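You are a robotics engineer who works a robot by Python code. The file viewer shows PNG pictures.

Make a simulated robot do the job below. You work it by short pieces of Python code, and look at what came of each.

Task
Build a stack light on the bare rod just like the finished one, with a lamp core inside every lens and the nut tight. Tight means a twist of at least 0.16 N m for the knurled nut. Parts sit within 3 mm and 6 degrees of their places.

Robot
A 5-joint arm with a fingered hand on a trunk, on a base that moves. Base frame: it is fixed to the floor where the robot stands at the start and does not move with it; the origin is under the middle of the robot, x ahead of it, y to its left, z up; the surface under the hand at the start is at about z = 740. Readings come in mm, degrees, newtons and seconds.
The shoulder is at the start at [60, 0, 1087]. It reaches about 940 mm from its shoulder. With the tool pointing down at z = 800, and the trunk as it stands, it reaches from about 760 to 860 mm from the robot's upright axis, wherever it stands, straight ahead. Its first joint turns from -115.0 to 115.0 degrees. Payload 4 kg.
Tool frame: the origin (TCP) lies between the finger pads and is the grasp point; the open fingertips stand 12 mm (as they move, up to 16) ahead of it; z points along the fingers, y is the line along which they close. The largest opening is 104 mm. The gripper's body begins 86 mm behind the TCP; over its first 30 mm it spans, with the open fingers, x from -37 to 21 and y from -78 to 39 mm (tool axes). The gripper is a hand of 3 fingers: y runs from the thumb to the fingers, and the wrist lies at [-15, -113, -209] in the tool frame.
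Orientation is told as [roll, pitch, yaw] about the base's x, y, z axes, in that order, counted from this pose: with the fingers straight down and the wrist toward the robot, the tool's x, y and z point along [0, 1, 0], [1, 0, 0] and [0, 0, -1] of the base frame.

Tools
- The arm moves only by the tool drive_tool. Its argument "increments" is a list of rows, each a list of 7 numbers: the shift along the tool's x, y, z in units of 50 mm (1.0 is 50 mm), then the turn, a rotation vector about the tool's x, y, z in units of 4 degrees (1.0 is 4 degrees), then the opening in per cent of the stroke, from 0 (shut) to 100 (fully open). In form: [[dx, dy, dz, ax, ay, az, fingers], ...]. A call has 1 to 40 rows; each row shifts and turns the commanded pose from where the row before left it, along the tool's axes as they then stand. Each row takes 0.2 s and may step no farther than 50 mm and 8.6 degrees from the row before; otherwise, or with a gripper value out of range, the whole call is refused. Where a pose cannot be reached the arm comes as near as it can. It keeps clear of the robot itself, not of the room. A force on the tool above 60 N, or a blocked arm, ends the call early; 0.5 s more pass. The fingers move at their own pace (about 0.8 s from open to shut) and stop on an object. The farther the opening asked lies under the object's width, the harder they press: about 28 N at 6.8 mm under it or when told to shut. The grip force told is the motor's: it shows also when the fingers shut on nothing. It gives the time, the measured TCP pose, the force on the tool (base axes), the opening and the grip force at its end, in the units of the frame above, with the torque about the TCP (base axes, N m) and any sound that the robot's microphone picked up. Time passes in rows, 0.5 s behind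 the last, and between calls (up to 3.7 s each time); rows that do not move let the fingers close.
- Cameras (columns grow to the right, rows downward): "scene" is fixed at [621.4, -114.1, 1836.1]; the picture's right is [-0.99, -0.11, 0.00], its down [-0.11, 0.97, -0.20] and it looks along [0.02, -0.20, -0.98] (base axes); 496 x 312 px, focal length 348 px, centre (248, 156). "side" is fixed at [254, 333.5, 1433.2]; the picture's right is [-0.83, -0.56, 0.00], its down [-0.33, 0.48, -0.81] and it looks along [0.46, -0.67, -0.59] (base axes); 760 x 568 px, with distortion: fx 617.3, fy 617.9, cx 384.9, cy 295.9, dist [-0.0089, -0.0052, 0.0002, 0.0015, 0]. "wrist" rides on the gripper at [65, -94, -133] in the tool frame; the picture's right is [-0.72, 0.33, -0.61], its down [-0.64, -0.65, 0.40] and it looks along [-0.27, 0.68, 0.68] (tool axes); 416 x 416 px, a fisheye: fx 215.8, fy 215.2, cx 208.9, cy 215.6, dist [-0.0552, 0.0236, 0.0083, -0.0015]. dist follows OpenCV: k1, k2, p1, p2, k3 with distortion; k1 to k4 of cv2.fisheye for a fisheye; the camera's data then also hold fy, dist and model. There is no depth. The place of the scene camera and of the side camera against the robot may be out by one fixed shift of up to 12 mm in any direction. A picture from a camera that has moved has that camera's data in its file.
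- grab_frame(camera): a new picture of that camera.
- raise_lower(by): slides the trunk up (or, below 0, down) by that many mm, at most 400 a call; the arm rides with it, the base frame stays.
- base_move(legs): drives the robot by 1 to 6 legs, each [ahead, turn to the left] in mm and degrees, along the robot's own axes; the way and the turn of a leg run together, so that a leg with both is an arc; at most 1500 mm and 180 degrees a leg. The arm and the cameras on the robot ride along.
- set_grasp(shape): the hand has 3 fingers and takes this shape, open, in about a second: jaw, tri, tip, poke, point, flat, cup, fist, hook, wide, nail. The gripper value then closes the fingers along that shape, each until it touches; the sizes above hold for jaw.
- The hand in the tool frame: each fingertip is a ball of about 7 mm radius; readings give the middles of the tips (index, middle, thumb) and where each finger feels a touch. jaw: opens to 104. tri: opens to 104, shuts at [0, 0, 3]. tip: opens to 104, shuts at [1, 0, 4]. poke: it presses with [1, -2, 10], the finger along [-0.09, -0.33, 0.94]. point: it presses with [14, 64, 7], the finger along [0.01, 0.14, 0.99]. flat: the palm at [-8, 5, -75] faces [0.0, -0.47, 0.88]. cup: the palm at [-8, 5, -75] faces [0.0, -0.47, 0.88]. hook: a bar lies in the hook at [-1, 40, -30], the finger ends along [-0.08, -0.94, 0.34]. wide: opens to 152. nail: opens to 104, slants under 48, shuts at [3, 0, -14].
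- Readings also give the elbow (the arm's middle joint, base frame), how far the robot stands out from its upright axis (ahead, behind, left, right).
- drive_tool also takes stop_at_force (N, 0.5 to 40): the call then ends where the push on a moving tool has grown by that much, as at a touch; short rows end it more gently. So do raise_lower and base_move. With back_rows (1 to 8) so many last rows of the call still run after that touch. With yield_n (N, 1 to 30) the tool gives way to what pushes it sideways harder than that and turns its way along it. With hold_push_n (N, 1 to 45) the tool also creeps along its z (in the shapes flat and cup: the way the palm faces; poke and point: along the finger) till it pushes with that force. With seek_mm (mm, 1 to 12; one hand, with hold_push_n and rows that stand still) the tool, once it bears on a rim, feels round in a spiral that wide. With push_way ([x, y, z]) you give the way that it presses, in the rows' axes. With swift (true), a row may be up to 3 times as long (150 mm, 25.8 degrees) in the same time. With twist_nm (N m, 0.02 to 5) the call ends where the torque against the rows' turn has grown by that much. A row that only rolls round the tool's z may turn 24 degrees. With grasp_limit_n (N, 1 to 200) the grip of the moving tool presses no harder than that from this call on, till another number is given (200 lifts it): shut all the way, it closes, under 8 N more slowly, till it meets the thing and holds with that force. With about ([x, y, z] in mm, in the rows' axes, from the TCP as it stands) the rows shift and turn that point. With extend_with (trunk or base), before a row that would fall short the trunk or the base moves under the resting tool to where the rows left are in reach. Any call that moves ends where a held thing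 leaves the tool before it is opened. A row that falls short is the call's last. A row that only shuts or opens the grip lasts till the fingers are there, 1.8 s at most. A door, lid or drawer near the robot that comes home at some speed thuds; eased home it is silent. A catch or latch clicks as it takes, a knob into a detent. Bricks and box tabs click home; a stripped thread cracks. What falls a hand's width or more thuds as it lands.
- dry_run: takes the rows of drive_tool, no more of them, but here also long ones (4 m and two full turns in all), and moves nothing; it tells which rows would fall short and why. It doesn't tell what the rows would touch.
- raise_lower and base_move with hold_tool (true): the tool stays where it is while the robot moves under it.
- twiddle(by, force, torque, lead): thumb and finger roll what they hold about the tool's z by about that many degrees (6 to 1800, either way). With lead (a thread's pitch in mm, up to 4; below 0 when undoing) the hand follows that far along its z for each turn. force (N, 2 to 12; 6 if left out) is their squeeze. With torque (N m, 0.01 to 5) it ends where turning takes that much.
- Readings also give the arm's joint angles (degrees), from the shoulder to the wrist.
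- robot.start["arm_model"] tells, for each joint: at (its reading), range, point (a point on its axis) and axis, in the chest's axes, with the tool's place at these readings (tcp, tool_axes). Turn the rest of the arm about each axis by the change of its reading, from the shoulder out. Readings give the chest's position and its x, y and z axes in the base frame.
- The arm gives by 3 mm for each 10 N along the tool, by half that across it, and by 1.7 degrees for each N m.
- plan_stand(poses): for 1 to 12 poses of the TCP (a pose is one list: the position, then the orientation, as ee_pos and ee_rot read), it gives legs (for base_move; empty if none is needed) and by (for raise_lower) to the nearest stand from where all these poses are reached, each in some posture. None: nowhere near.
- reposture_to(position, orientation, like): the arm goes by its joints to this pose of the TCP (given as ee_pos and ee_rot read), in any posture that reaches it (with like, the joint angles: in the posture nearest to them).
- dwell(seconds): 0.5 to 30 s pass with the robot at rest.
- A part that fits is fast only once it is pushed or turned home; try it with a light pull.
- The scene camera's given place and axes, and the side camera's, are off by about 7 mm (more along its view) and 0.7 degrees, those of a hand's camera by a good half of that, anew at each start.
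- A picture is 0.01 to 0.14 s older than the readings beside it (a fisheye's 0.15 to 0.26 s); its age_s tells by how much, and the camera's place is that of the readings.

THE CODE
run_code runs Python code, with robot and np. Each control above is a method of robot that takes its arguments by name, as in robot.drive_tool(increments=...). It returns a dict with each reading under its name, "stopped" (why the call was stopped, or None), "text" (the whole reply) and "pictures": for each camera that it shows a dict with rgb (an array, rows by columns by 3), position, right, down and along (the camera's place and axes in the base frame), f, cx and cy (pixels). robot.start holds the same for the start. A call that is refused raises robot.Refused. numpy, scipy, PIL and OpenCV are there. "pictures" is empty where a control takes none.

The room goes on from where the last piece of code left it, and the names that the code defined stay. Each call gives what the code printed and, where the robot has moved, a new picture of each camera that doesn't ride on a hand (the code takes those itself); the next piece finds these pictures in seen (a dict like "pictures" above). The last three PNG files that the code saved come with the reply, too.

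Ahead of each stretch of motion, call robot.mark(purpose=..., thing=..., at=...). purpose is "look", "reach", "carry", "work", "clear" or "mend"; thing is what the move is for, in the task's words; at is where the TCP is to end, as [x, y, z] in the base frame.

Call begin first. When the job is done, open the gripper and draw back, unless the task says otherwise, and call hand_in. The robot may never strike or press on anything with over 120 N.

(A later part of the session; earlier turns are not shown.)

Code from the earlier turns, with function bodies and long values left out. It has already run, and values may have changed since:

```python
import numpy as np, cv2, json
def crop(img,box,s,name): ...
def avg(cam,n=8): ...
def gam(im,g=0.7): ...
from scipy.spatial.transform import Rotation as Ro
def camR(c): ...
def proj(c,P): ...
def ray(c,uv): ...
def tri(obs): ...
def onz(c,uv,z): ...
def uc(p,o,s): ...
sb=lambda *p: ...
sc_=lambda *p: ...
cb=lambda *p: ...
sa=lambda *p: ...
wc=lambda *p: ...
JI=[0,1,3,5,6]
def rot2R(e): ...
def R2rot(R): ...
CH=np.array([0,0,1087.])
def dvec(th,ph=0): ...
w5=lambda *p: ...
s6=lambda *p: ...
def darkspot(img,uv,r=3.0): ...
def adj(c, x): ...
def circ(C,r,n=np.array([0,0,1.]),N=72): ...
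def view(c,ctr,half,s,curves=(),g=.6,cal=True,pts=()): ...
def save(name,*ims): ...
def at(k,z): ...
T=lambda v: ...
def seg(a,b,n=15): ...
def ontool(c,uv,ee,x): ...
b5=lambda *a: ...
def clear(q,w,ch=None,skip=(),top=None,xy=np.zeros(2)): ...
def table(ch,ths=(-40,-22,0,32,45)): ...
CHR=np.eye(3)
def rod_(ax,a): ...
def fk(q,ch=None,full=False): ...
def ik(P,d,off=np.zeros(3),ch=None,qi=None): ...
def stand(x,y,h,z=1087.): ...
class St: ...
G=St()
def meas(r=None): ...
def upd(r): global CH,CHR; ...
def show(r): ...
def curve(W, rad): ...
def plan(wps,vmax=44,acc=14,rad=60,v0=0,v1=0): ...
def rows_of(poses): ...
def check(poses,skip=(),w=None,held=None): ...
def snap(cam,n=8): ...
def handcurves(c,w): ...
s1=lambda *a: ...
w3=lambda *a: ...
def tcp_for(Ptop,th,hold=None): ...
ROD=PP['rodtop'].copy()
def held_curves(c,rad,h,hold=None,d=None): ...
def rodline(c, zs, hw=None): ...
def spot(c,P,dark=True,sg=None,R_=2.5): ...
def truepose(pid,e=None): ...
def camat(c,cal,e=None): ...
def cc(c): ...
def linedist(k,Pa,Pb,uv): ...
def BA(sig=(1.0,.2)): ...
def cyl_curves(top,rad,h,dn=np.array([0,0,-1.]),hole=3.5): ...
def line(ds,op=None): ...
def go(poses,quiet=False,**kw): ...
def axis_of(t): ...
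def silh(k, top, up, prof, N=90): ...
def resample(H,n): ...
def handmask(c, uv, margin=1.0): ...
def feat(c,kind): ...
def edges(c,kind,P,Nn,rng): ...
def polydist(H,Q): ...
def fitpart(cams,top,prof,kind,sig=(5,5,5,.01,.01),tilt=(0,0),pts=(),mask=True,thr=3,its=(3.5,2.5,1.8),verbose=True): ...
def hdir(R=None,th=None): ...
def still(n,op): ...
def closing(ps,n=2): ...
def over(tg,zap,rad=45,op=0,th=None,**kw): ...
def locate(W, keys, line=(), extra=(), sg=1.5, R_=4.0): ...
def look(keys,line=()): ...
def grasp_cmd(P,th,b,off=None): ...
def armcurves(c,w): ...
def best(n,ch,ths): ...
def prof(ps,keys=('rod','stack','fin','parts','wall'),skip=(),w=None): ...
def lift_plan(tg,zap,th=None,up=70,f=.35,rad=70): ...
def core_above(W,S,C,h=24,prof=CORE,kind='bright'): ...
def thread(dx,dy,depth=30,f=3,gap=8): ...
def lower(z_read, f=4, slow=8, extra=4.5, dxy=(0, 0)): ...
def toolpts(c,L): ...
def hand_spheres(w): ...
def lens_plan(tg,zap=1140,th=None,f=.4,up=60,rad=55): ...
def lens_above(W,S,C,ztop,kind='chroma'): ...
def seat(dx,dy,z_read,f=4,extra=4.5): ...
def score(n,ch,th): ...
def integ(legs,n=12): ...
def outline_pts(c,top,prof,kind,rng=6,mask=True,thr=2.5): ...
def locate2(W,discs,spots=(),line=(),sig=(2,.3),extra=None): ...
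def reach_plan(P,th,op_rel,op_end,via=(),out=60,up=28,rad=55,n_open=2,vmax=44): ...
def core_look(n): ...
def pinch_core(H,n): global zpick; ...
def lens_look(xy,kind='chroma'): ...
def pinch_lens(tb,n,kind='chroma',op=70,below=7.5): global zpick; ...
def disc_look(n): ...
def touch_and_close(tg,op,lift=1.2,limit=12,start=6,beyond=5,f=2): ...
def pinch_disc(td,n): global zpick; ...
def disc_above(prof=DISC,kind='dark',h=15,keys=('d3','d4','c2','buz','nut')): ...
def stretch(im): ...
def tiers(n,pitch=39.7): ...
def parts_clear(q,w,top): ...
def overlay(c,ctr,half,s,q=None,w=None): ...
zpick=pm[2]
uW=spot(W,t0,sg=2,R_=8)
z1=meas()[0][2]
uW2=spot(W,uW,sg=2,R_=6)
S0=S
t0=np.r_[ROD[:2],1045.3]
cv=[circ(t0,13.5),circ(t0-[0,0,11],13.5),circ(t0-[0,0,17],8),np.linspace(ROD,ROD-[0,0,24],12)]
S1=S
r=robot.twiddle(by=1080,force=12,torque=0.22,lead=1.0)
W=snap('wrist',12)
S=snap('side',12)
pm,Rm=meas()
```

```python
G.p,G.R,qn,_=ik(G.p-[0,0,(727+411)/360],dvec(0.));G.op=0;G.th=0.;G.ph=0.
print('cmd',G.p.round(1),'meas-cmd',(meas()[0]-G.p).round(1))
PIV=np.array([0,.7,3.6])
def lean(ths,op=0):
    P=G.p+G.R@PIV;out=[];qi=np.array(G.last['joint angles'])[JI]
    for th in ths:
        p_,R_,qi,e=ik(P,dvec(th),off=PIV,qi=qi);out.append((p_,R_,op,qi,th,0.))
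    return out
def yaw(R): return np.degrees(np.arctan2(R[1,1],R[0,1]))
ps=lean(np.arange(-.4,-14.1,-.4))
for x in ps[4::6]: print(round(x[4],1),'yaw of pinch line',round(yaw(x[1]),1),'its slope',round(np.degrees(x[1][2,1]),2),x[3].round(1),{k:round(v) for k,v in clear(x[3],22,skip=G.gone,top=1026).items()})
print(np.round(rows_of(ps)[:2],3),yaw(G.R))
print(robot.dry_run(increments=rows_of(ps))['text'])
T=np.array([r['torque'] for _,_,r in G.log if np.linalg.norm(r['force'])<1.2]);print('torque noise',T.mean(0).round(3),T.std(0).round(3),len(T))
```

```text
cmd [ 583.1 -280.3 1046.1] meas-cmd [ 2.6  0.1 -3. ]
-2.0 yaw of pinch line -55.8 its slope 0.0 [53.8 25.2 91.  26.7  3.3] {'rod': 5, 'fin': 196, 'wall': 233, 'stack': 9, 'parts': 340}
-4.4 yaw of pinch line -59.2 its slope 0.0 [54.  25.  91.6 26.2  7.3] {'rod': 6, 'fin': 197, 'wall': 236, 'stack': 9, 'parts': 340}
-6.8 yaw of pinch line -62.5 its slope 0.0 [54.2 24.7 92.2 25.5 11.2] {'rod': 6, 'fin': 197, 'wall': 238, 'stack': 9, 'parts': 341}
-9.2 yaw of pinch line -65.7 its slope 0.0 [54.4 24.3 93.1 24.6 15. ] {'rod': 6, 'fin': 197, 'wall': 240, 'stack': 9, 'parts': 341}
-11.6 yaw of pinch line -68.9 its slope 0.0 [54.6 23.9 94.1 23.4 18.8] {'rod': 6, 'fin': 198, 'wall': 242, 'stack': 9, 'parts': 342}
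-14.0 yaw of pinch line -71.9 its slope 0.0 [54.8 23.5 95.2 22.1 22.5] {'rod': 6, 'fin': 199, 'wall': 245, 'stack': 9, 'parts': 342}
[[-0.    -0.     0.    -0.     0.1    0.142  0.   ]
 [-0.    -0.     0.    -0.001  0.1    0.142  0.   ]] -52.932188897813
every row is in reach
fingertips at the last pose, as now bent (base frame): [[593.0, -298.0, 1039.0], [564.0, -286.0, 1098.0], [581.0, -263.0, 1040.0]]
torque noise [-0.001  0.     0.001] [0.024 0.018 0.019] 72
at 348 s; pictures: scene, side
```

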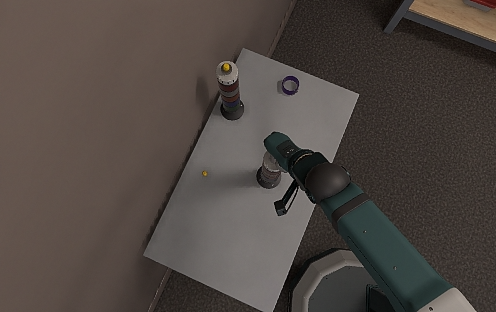

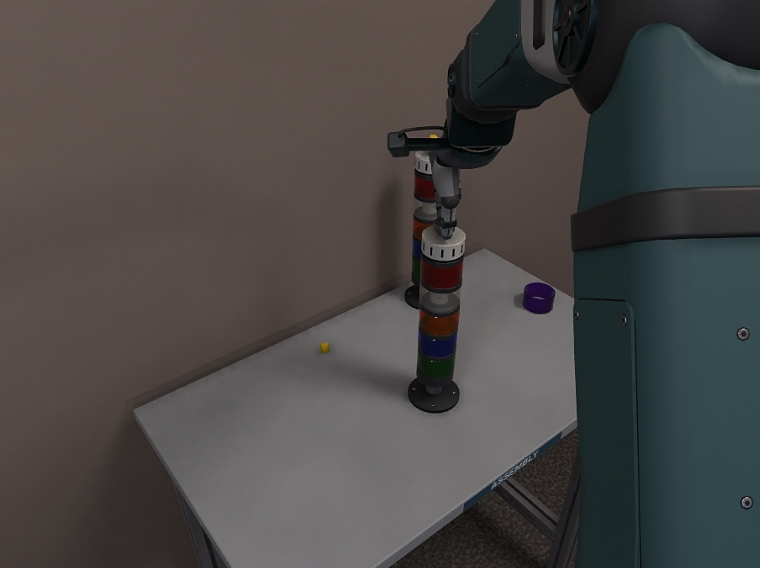

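```python
robot.mark(purpose='work',thing='final twist of the knurled nut',at=[586.,-281.,1043.])
p0=G.p.copy();Pv=G.p+G.R@PIV
def twist(ps,**kw):
    r=robot.drive_tool(increments=rows_of(ps),**kw);upd(r);print(r['text'])
    Rm=meas(r)[1];th=-np.degrees(np.arcsin(Rm[2,0]))
    th=ps[-1][4] if not r['stopped'] else max(th,ps[-1][4])
    G.p,G.R,_,_=ik(Pv,dvec(th),off=PIV);G.th=th;G.op=0;G.log.append((G.p.copy(),G.R.copy(),r))
    print('theta',round(th,1),'yaw',round(yaw(Rm),1),'meas-cmd',(meas(r)[0]-G.p).round(1));return r
r=twist(still(2,0.)+ps,grasp_limit_n=22,twist_nm=0.2)
W=snap('wrist',8);S=snap('side',8)
save('a.png',view(W,t0-[0,0,10],36,9,g=.6),view(S,t0-[0,0,12],(22,26),14,cv[:1],g=.6))
```

```text
t: 352.4
ee_pos: [591.8, -277.5, 1043.0]
ee_rot: [4.5, 0.2, -58.5]
force: [2.8, 0.4, -0.6]
torque: [-0.01, 0.01, 0.16]
opening: 21.5
finger_force: 22.1
shape: tip
fingertips: [[-0.6, 18.6, 3.6], [-10.0, -3.0, -58.6], [0.5, -16.4, 2.4]]
touch: [[-2.0, 14.1, 2.7], -, [-0.3, -12.0, 1.7]]
joint angles: [53.2, 25.7, 0.0, 91.1, 0.0, 26.1, 7.4]
elbow: [299.8, 66.7, 1377.1]
joints allow a turn about the tool's z of: [0.0, 0.0]
trunk travel left (down, up): [-600.0, 390.0]
robot x, y, heading: [128.5, 205.4, 0.6]
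stands out: [487.0, 286.0, 326.0, 544.0]
chest position: [133.4, 210.7, 1086.7]
chest axes: [[0.9999, 0.0105, -0.0004], [-0.0105, 0.9999, -0.0001], [0.0004, 0.0001, 1.0]]
stopped in row 15: the torque grew by the amount asked; the commanded pose is now the measured one
theta -4.5 yaw -58.5 meas-cmd [ 8.9  2.9 -3.1]
at 352 s; pictures: scene, side, a.png
```

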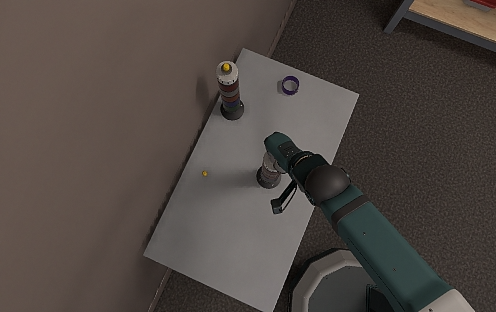

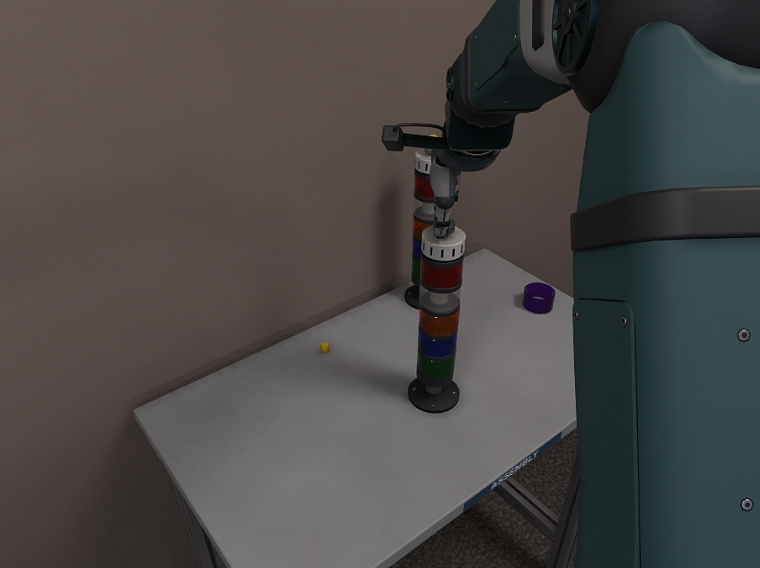

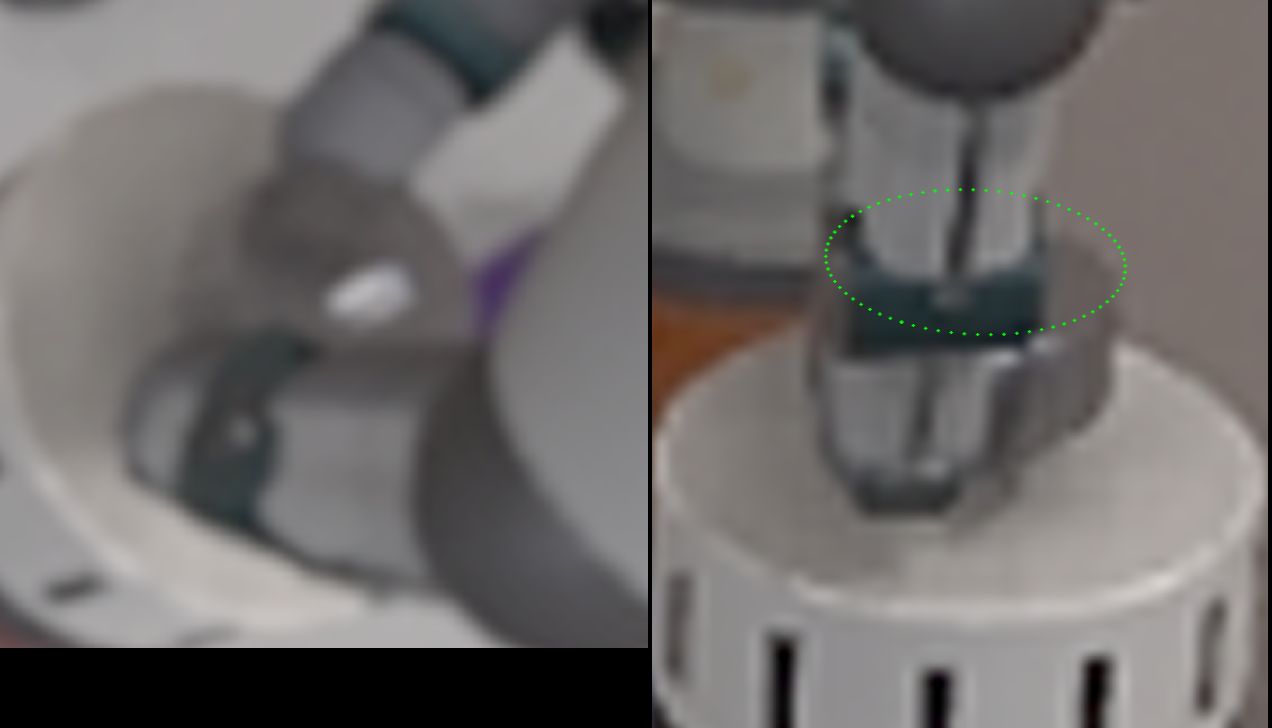

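```python
for i in range(3):
    r=robot.dwell(seconds=0.5);upd(r);print(r['t'],r['ee_pos'],r['ee_rot'],r['force'],r.get('mean force'),r['torque'],r['opening'],r['finger_force'],r['fingertips'],r.get('touch'),r['joint angles'],r['chest position'])
```

```text
352.9 [591.8, -277.5, 1043.0] [4.5, 0.1, -58.6] [1.7, 1.5, 0.1] [2.86, 1.13, 0.2] [0.0, -0.02, 0.16] 21.5 22.2 [[-0.6, 18.6, 3.6], [-10.0, -3.0, -58.6], [0.5, -16.4, 2.4]] [[-1.0, 14.4, 3.1], None, [-0.5, -12.2, 2.2]] [53.2, 25.7, 0.0, 91.1, 0.0, 26.1, 7.5] [133.3, 210.6, 1086.6]
353.4 [591.8, -277.5, 1043.0] [4.5, 0.1, -58.5] [3.0, 0.9, 1.0] [2.33, 0.38, 0.17] [0.02, 0.0, 0.18] 21.5 21.9 [[-0.6, 18.6, 3.6], [-10.0, -3.0, -58.6], [0.5, -16.4, 2.4]] [[-0.9, 14.3, 3.4], None, [0.3, -12.1, 1.4]] [53.3, 25.7, 0.0, 91.1, 0.0, 26.1, 7.4] [133.3, 210.6, 1086.6]
353.9 [591.7, -277.5, 1043.0] [4.5, 0.1, -58.5] [2.0, -0.1, -1.0] [2.39, 0.3, -0.05] [0.0, 0.01, 0.19] 21.5 21.6 [[-0.6, 18.6, 3.6], [-10.0, -3.0, -58.6], [0.5, -16.4, 2.4]] [[-0.9, 13.9, 2.7], None, [0.1, -12.2, 2.1]] [53.3, 25.7, 0.0, 91.1, 0.0, 26.1, 7.4] [133.3, 210.6, 1086.6]
at 354 s; pictures: scene, side
```

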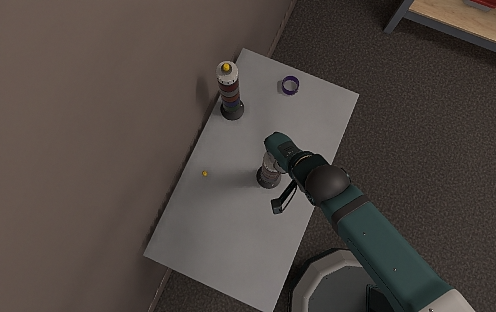

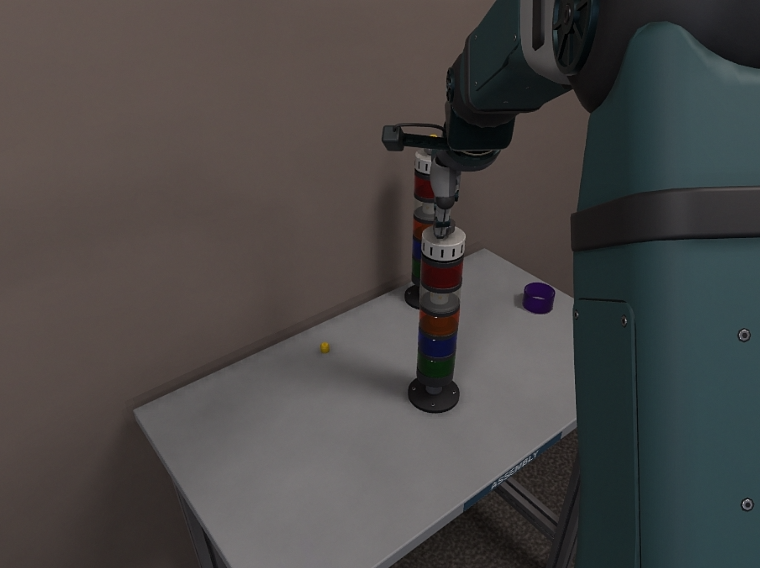

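```python
Pv=meas()[0]-np.array([3.,-.8,-3.])+G.R@PIV
G.p,G.R,_,_=ik(Pv,dvec(G.th),off=PIV)
def lean2(dth,sh,n):
    global Pv
    h=hdir();out=[];qi=np.array(G.last['joint angles'])[JI]
    for k in range(1,n+1):
        th=G.th+dth*k/n;p_,R_,qi,e=ik(Pv+h*sh*k/n,dvec(th),off=PIV,qi=qi);out.append((p_,R_,0,qi,th,0.))
    Pv=Pv+h*sh;return out
robot.mark(purpose='work',thing='final twist of the knurled nut',at=[590.,-278.5,1043.])
r=twist(lean2(-2.2,-2.,6))
W=snap('wrist',8);S=snap('side',8)
save('a.png',view(W,t0-[0,0,10],36,9,g=.6),view(S,t0-[0,0,12],(22,26),14,cv[:1],g=.6))
```

```text
t: 355.6
ee_pos: [596.6, -280.9, 1042.9]
ee_rot: [6.8, -0.2, -61.8]
force: [22.8, -3.1, 0.0]
torque: [0.0, -0.01, 0.13]
opening: 12.3
finger_force: 22.0
shape: tip
fingertips: [[1.0, 10.7, 2.4], [-10.0, -3.0, -58.6], [10.4, 5.9, -4.6]]
touch: [[-0.4, 6.5, 1.7], -, [3.9, 2.0, -0.3]]
joint angles: [53.4, 25.7, 0.0, 91.1, 0.0, 25.3, 11.4]
elbow: [299.5, 68.4, 1374.1]
joints allow a turn about the tool's z of: [0.0, 0.0]
trunk travel left (down, up): [-600.0, 390.0]
robot x, y, heading: [128.7, 205.4, 0.7]
stands out: [487.0, 286.0, 326.0, 548.0]
chest position: [135.6, 211.3, 1086.9]
chest axes: [[0.9999, 0.012, -0.0031], [-0.012, 0.9999, 0.0004], [0.0031, -0.0004, 1.0]]
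theta -6.7 yaw -61.8 meas-cmd [ 9.7 -3.1 -3.1]
at 356 s; pictures: scene, side, a.png
```

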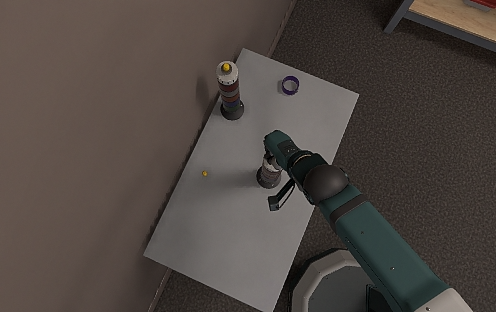

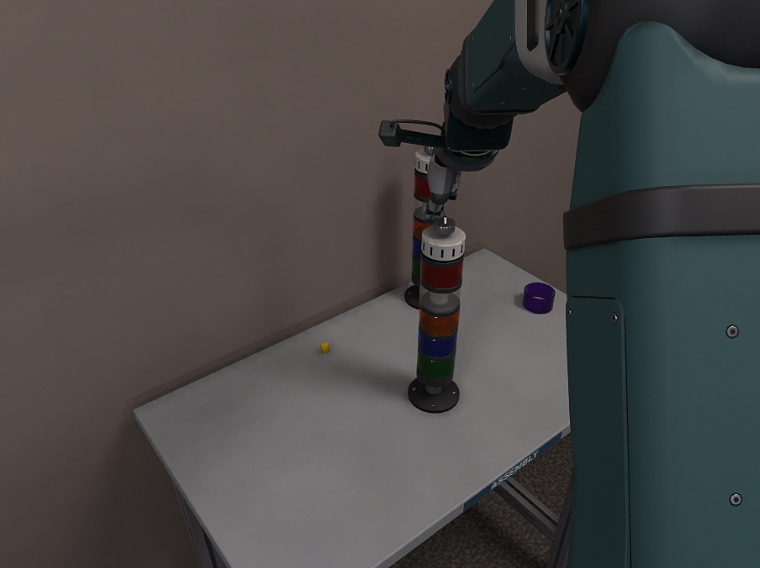

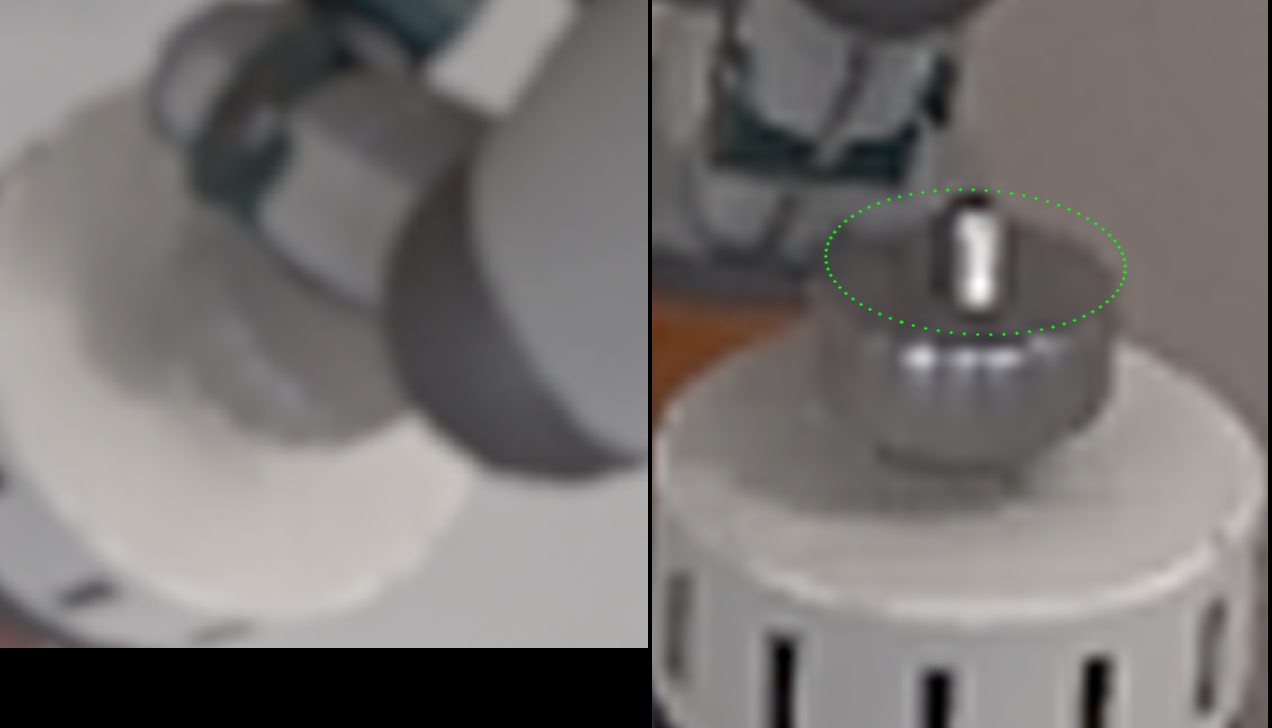

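```python
h=hdir();b=np.array([2.6,-.8,-3.2])
Ct=np.r_[ROD[:2],1082]-b+h*2.5
ps=plan([(G.p+h*21+[0,0,7],G.th,0),(G.p+h*19+[0,0,24],-4.,0),(Ct,2.,60)],rad=14,acc=5,vmax=12)
for x in ps: print((x[0]+b-ROD).round(),round(x[4],1),round(x[2]))
robot.mark(purpose='mend',thing='let go of the knurled nut after the thumb slipped',at=[float(x) for x in Ct+b])
r=go(ps,grasp_limit_n=3)
S=snap('side',12);W=snap('wrist',8)
save('a.png',view(W,t0-[0,0,5],50,7,g=.6),view(S,t0-[0,0,12],(22,26),14,cv[:1],g=.6),view(S,at('rodtop',920),(60,130),3,g=.6))
```

```text
[ 5.  3. -6.] -6.7 0
[10.  6. -4.] -6.7 0
[18. 10.  1.] -6.3 0
[20. 11.  9.] -5.3 0
[19. 10. 15.] -4.1 4
[16.  9. 19.] -2.9 13
[13.  7. 23.] -1.6 24
[ 9.  5. 26.] -0.3 37
[ 5.  3. 30.] 0.9 49
[ 3.  2. 32.] 1.7 57
[ 2.  1. 32.] 2.0 60
{'t': 357.0, 'stopped': 'stopped in row 5: the held thing left the tool; the commanded pose is now the measured one', 'ee_pos': [603.6, -270.7, 1054.4], 'ee_rot': [5.9, 0.6, -59.3], 'force': [-0.5, -0.4, -0.5], 'torque': [0.0, -0.04, -0.02], 'opening': 6.0, 'finger_force': 3.0, 'fingertips': [[0.9, 8.2, 4.2], [-8.8, -4.4, -47.2], [-0.2, -9.5, 3.3]], 'joint angles': [52.1, 25.7, 0.0, 89.1, 0.0, 28.4, 9.8], 'chest position': [132.5, 211.1, 1088.0]}
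   ["joints allow a turn about the tool's z of: [0.0, 0.0]", 'stopped in row 5: the held thing left the tool; the commanded pose is now the measured one']
   meas-cmd [ 9.7 -3.1 -3.1] [0.3  0.68 1.03]
at 357 s; pictures: scene, side, a.png
```

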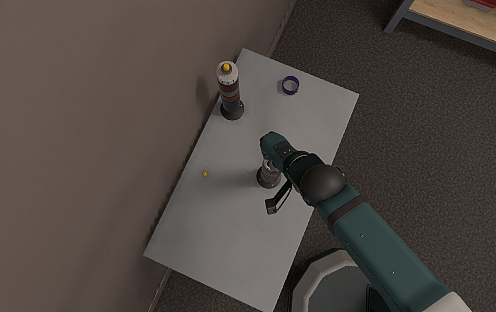

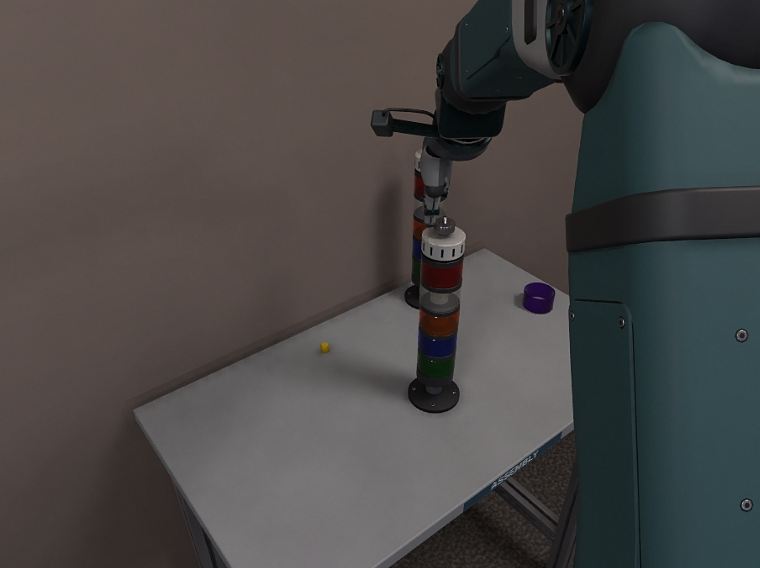

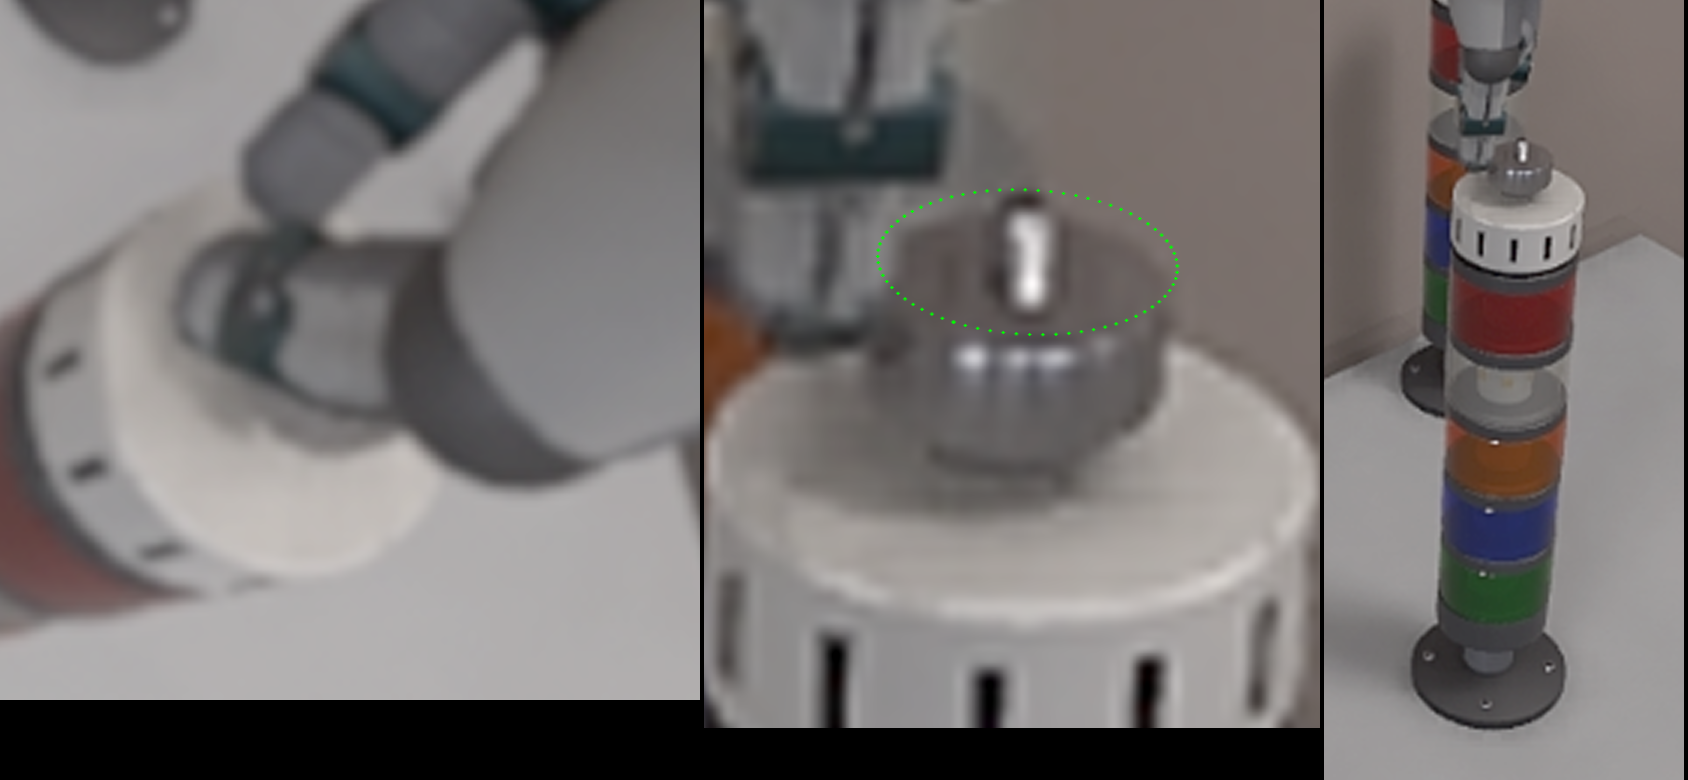

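```python
print(G.last['chest axes'],G.last['chest position'],CH,CHR)
pm,Rm=meas();G.p=pm-b;G.R=Ro.from_rotvec([-.12,-.15,-.2],degrees=True).as_matrix()@Rm;G.th=-5.9;G.ph=0.;G.op=0
ps=plan([(G.p+[0,0,16],-3.5,20),(Ct,2.,60)],rad=14,acc=7,vmax=18)
for x in ps: print((x[0]+b-ROD).round(),round(x[4],1),round(x[2]))
robot.mark(purpose='mend',thing='take a three-finger grip on the knurled nut',at=[float(x) for x in Ct+b])
r=go(ps)
r=robot.set_grasp(shape='tri');upd(r);print(r['text']);G.op=100
S=snap('side',8);W=snap('wrist',8)
save('a.png',view(W,(208,208),208,1.9,g=.6),view(S,t0+[0,0,20],(70,70),5.5,g=.6))
```

```text
[[1.0, 0.0098, -0.0001], [-0.0098, 1.0, 0.0003], [0.0001, -0.0003, 1.0]] [132.5, 211.1, 1088.0] [ 132.5  211.1 1088. ] [[ 9.99951978e-01 -9.79951395e-03  1.01465087e-04]
 [ 9.79954395e-03  9.99951938e-01 -2.99495615e-04]
 [-9.85252993e-05  3.00475545e-04  9.99999950e-01]]
[17. 10.  7.] -5.6 2
[16. 10. 12.] -4.7 10
[14.  8. 20.] -3.0 23
[10.  6. 25.] -1.2 37
[ 6.  3. 29.] 0.6 50
[ 3.  2. 32.] 1.6 57
[ 2.  1. 32.] 2.0 60
{'t': 358.9, 'stopped': None, 'ee_pos': [589.3, -280.3, 1081.8], 'ee_rot': [-2.0, 0.0, -49.7], 'force': [0.1, -0.2, 0.1], 'torque': [-0.02, -0.01, 0.02], 'opening': 61.0, 'finger_force': 0.1, 'fingertips': [[0.1, 38.4, 4.4], [-7.5, -4.0, -47.0], [0.4, -38.3, 2.7]], 'joint angles': [52.8, 24.2, 0.0, 86.5, 0.0, 32.3, -3.3], 'chest position': [132.5, 211.2, 1088.0]}
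   ["joints allow a turn about the tool's z of: [0.0, 0.0]"]
   meas-cmd [ 2.9 -1.7 -3.4] [-0.   -0.    0.04]
t: 359.8
ee_pos: [589.2, -280.1, 1081.8]
ee_rot: [-2.0, 0.0, -49.7]
force: [0.6, -0.5, 0.8]
torque: [-0.01, 0.0, -0.05]
opening: 101.5
finger_force: 0.0
shape: tri
fingertips: [[8.7, 57.5, 3.3], [-9.3, 54.0, 3.8], [0.4, -58.5, 2.2]]
joint angles: [52.8, 24.2, 0.0, 86.5, 0.0, 32.3, -3.3]
elbow: [299.3, 71.7, 1382.6]
trunk travel left (down, up): [-600.0, 390.0]
robot x, y, heading: [128.2, 205.4, 0.6]
stands out: [506.0, 286.0, 326.0, 563.0]
chest position: [132.5, 211.3, 1088.0]
chest axes: [[1.0, 0.0099, 0.0], [-0.0099, 1.0, 0.0], [0.0, 0.0, 1.0]]
at 360 s; pictures: scene, side, a.png
```

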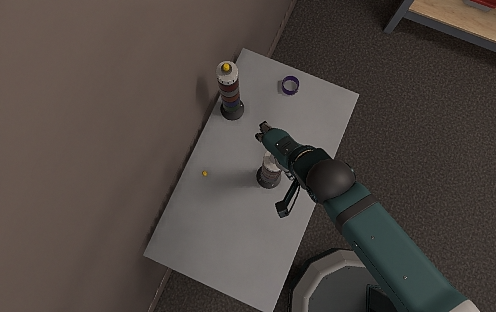

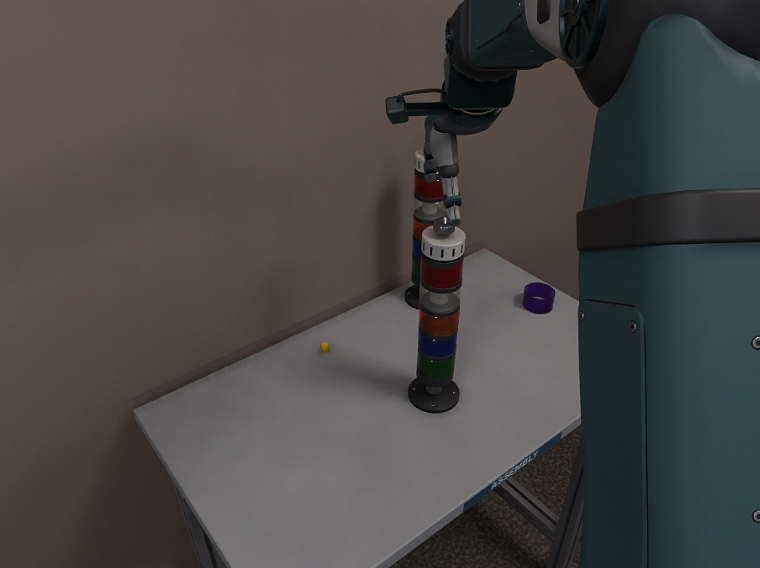

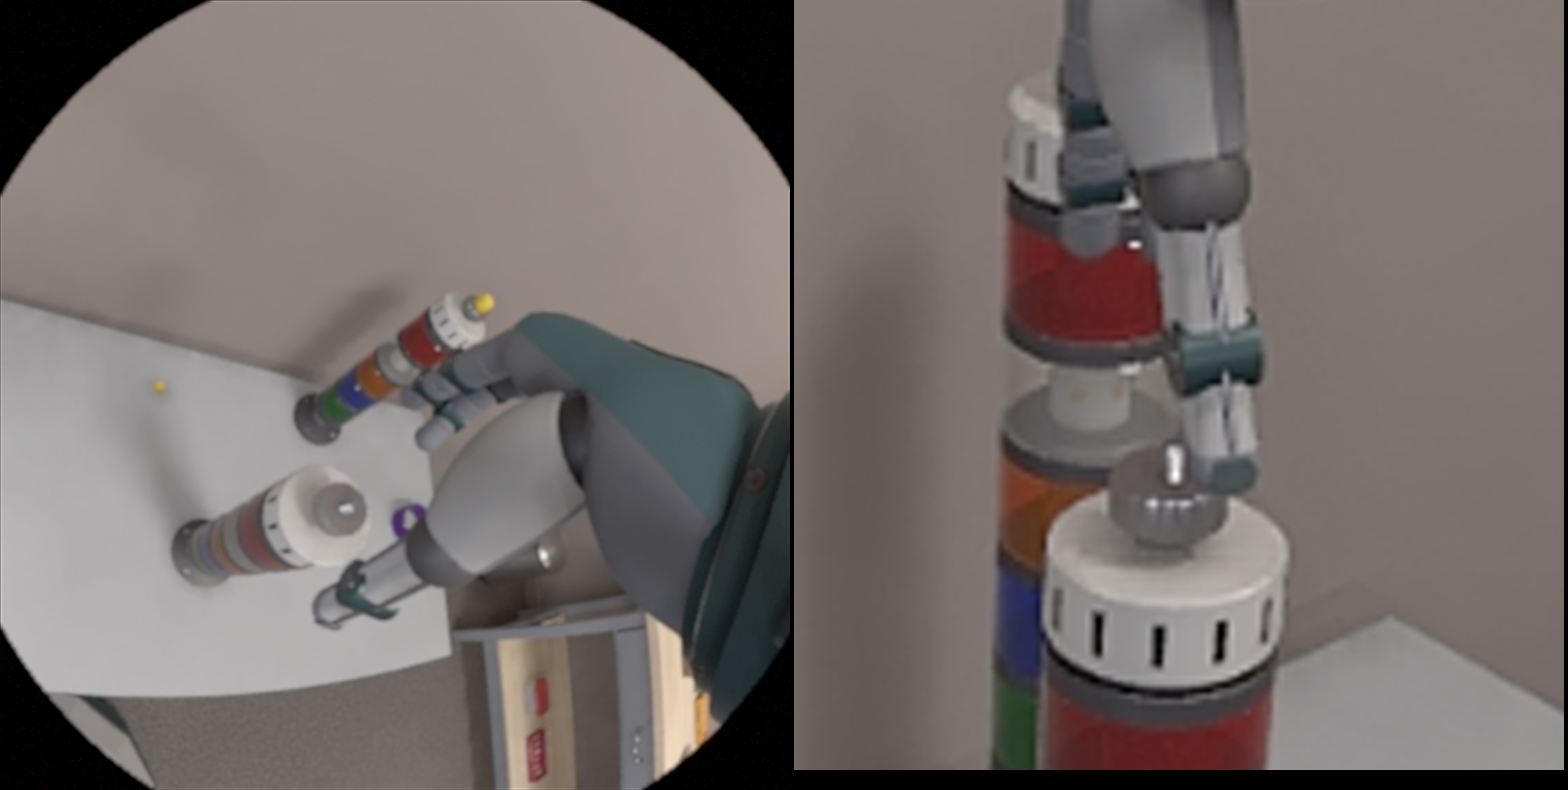

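```python
NA=np.array([586.7,-281.2,1037.5]);PIV=np.array([-.2,0.,3.4])
b=np.array([2.8,-1.4,-3.1])
tg=ik(NA,dvec(2.),off=PIV)[0]-b
G.op=100
ps=plan([(tg+[0,0,20],2.,44),(tg,2.,40)],acc=9,vmax=24)
robot.mark(purpose='mend',thing='grip the knurled nut with three fingers',at=[float(x) for x in tg+b])
r=go(closing(ps,3),grasp_limit_n=25);print(r['text'])
S=snap('side',8);W=snap('wrist',8)
save('a.png',view(W,t0-[0,0,10],40,9,g=.6),view(S,t0-[0,0,8],(24,28),13,g=.6))
```

```text
{'t': 362.9, 'stopped': None, 'ee_pos': [586.6, -281.9, 1041.7], 'ee_rot': [-2.1, 0.0, -49.7], 'force': [0.1, -1.9, 0.0], 'torque': [-0.06, -0.02, 0.02], 'opening': 17.8, 'finger_force': 17.4, 'fingertips': [[9.7, 15.8, 4.1], [-9.6, 15.7, 4.4], [-1.5, -18.7, 2.0]], 'joint angles': [53.0, 26.2, 0.0, 90.3, 0.0, 26.5, -3.5], 'chest position': [132.4, 211.1, 1088.0]}
   ['mean force: [0.14, -0.62, 0.11]', 'touch: [[7.0, 12.9, 4.4], [-7.3, 11.5, 3.9], [-0.1, -13.7, 3.2]]', "joints allow a turn about the tool's z of: [0.0, 0.0]"]
   meas-cmd [ 2.5 -2.3 -2.3] [-0.06  0.08  0.28]
t: 362.9
ee_pos: [586.6, -281.9, 1041.7]
ee_rot: [-2.1, 0.0, -49.7]
force: [0.1, -1.9, 0.0]
mean force: [0.14, -0.62, 0.11]
torque: [-0.06, -0.02, 0.02]
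opening: 17.8
finger_force: 17.4
shape: tri
fingertips: [[9.7, 15.8, 4.1], [-9.6, 15.7, 4.4], [-1.5, -18.7, 2.0]]
touch: [[7.0, 12.9, 4.4], [-7.3, 11.5, 3.9], [-0.1, -13.7, 3.2]]
joint angles: [53.0, 26.2, 0.0, 90.3, 0.0, 26.5, -3.5]
elbow: [305.9, 66.1, 1374.7]
joints allow a turn about the tool's z of: [0.0, 0.0]
trunk travel left (down, up): [-600.0, 390.0]
robot x, y, heading: [128.2, 205.4, 0.6]
stands out: [493.0, 286.0, 326.0, 549.0]
chest position: [132.4, 211.1, 1088.0]
chest axes: [[1.0, 0.0098, 0.0], [-0.0098, 1.0, 0.0003], [0.0, -0.0003, 1.0]]
at 363 s; pictures: scene, side, a.png
```

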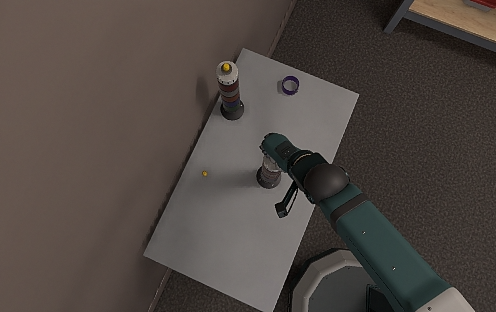

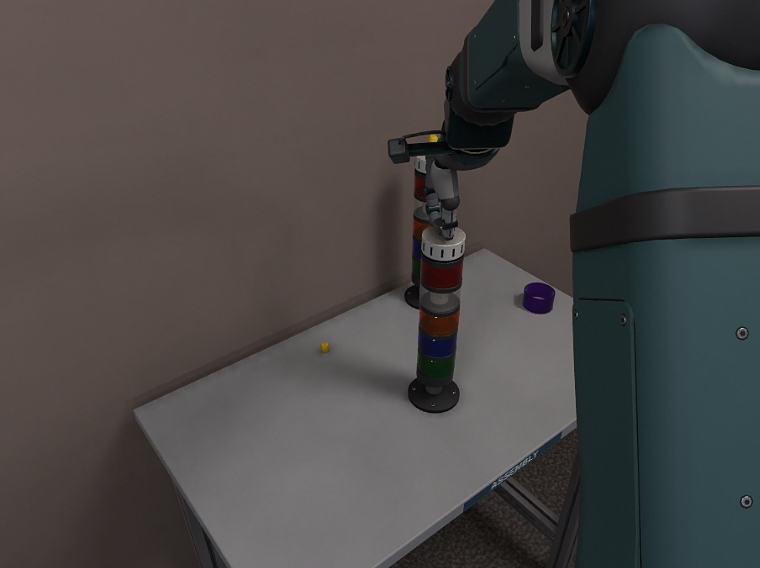

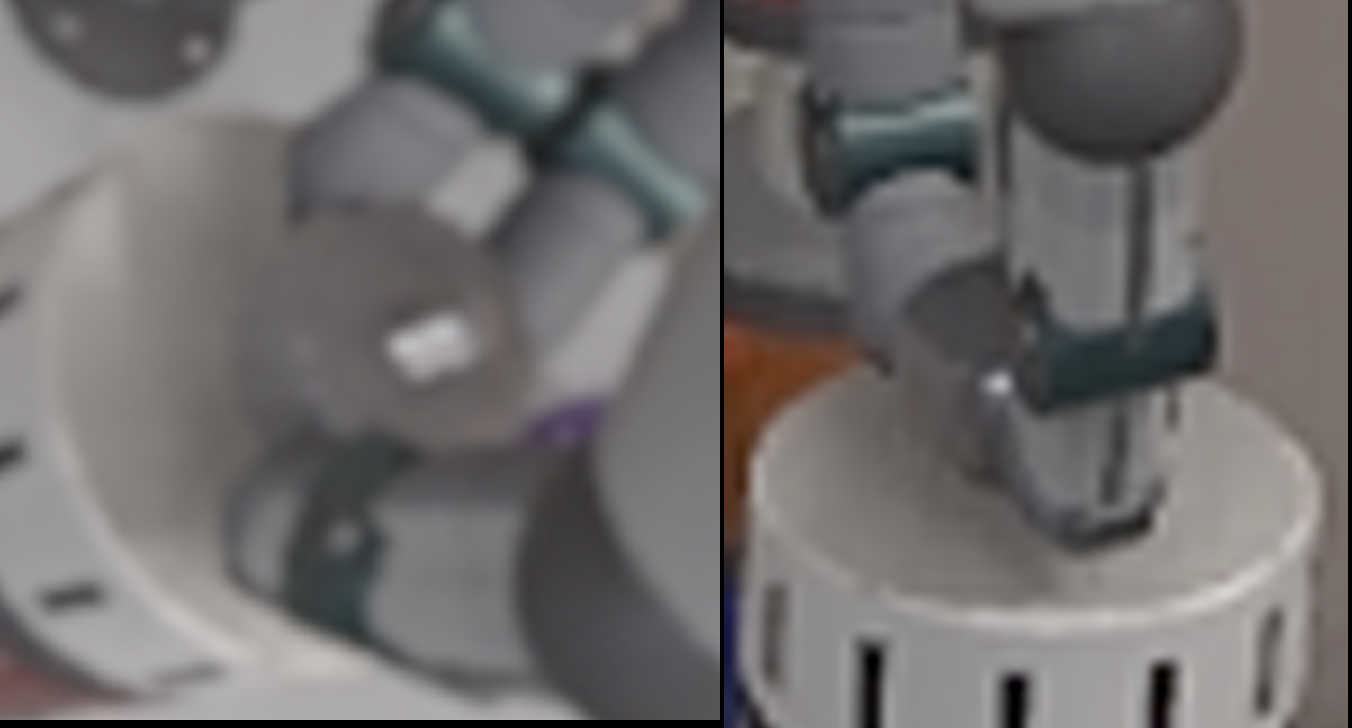

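```python
Pv=G.p+G.R@PIV
robot.mark(purpose='work',thing='final twist of the knurled nut',at=[586.7,-281.5,1041.5])
r=twist(lean2(-4.2,0.,9),twist_nm=0.3)
S=snap('side',8);W=snap('wrist',8)
save('a.png',view(W,t0-[0,0,10],40,9,g=.6),view(S,t0-[0,0,8],(24,28),13,g=.6))
```

```text
t: 365.1
ee_pos: [587.0, -281.8, 1041.4]
ee_rot: [2.2, -0.1, -55.7]
force: [-1.1, -2.9, 0.4]
torque: [-0.05, 0.0, 0.05]
opening: 16.8
finger_force: 24.9
shape: tri
fingertips: [[8.6, 16.0, 4.3], [-10.3, 15.0, 3.2], [1.1, -17.4, 3.1]]
touch: [[6.9, 11.7, 3.7], [-7.0, 12.3, 3.9], [0.3, -13.9, 3.5]]
joint angles: [53.4, 26.0, 0.0, 90.8, 0.0, 26.1, 3.6]
elbow: [302.1, 67.4, 1376.1]
joints allow a turn about the tool's z of: [0.0, 0.0]
trunk travel left (down, up): [-600.0, 390.0]
robot x, y, heading: [128.3, 205.4, 0.6]
stands out: [489.0, 286.0, 326.0, 552.0]
chest position: [132.5, 211.1, 1088.0]
chest axes: [[1.0, 0.01, 0.0], [-0.01, 1.0, 0.0003], [0.0, -0.0003, 1.0]]
theta -2.2 yaw -55.7 meas-cmd [ 3.  -2.  -2.6]
at 365 s; pictures: scene, side, a.png
```

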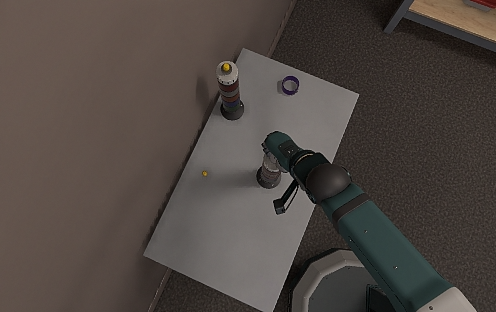

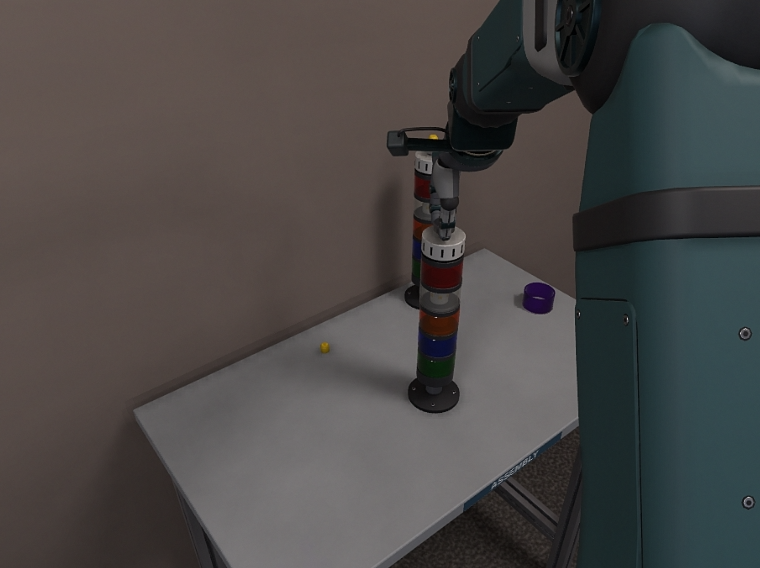

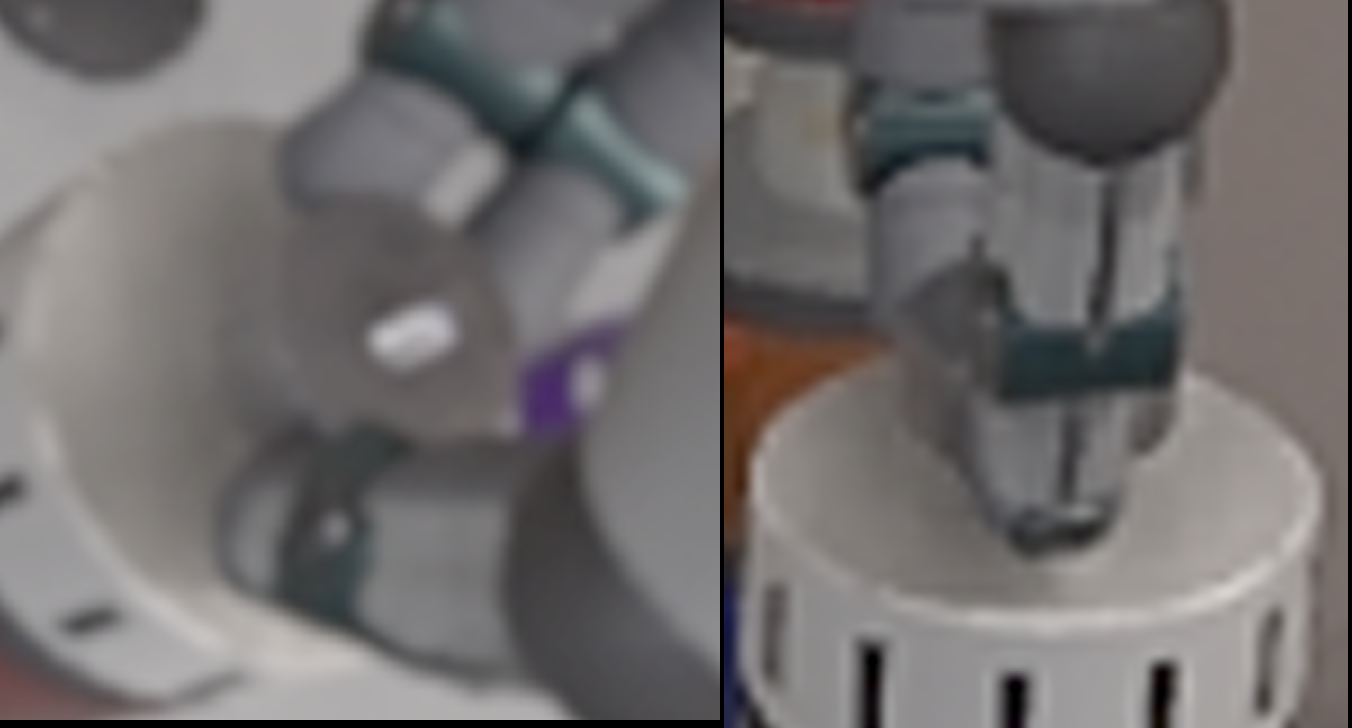

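```python
S2=S;W2=W
r=twist(lean2(-7.3,0.,12),twist_nm=0.2)
S=snap('side',8);W=snap('wrist',8)
save('a.png',view(W,t0-[0,0,10],40,9,g=.6),view(S,t0-[0,0,8],(24,28),13,g=.6))
```

```text
t: 368.6
ee_pos: [587.0, -281.5, 1041.2]
ee_rot: [9.3, -0.1, -65.5]
force: [1.8, -1.6, 1.3]
torque: [-0.09, 0.05, 0.14]
opening: 16.3
finger_force: 25.0
shape: tri
fingertips: [[8.7, 15.6, 4.1], [-9.4, 15.5, 4.4], [-1.0, -17.9, 3.1]]
touch: [[7.0, 12.3, 4.5], [-6.8, 11.9, 4.2], [-0.4, -12.9, 3.3]]
joint angles: [54.0, 25.2, 0.0, 92.8, 0.0, 24.0, 15.2]
elbow: [298.2, 68.6, 1377.0]
joints allow a turn about the tool's z of: [0.0, 0.0]
trunk travel left (down, up): [-600.0, 390.0]
robot x, y, heading: [128.3, 205.4, 0.6]
stands out: [482.0, 286.0, 326.0, 555.0]
chest position: [132.7, 211.1, 1088.0]
chest axes: [[1.0, 0.0099, -0.0002], [-0.0099, 1.0, 0.0002], [0.0003, -0.0002, 1.0]]
theta -9.5 yaw -65.5 meas-cmd [ 3.4 -1.6 -2.8]
at 369 s; pictures: scene, side, a.png
```

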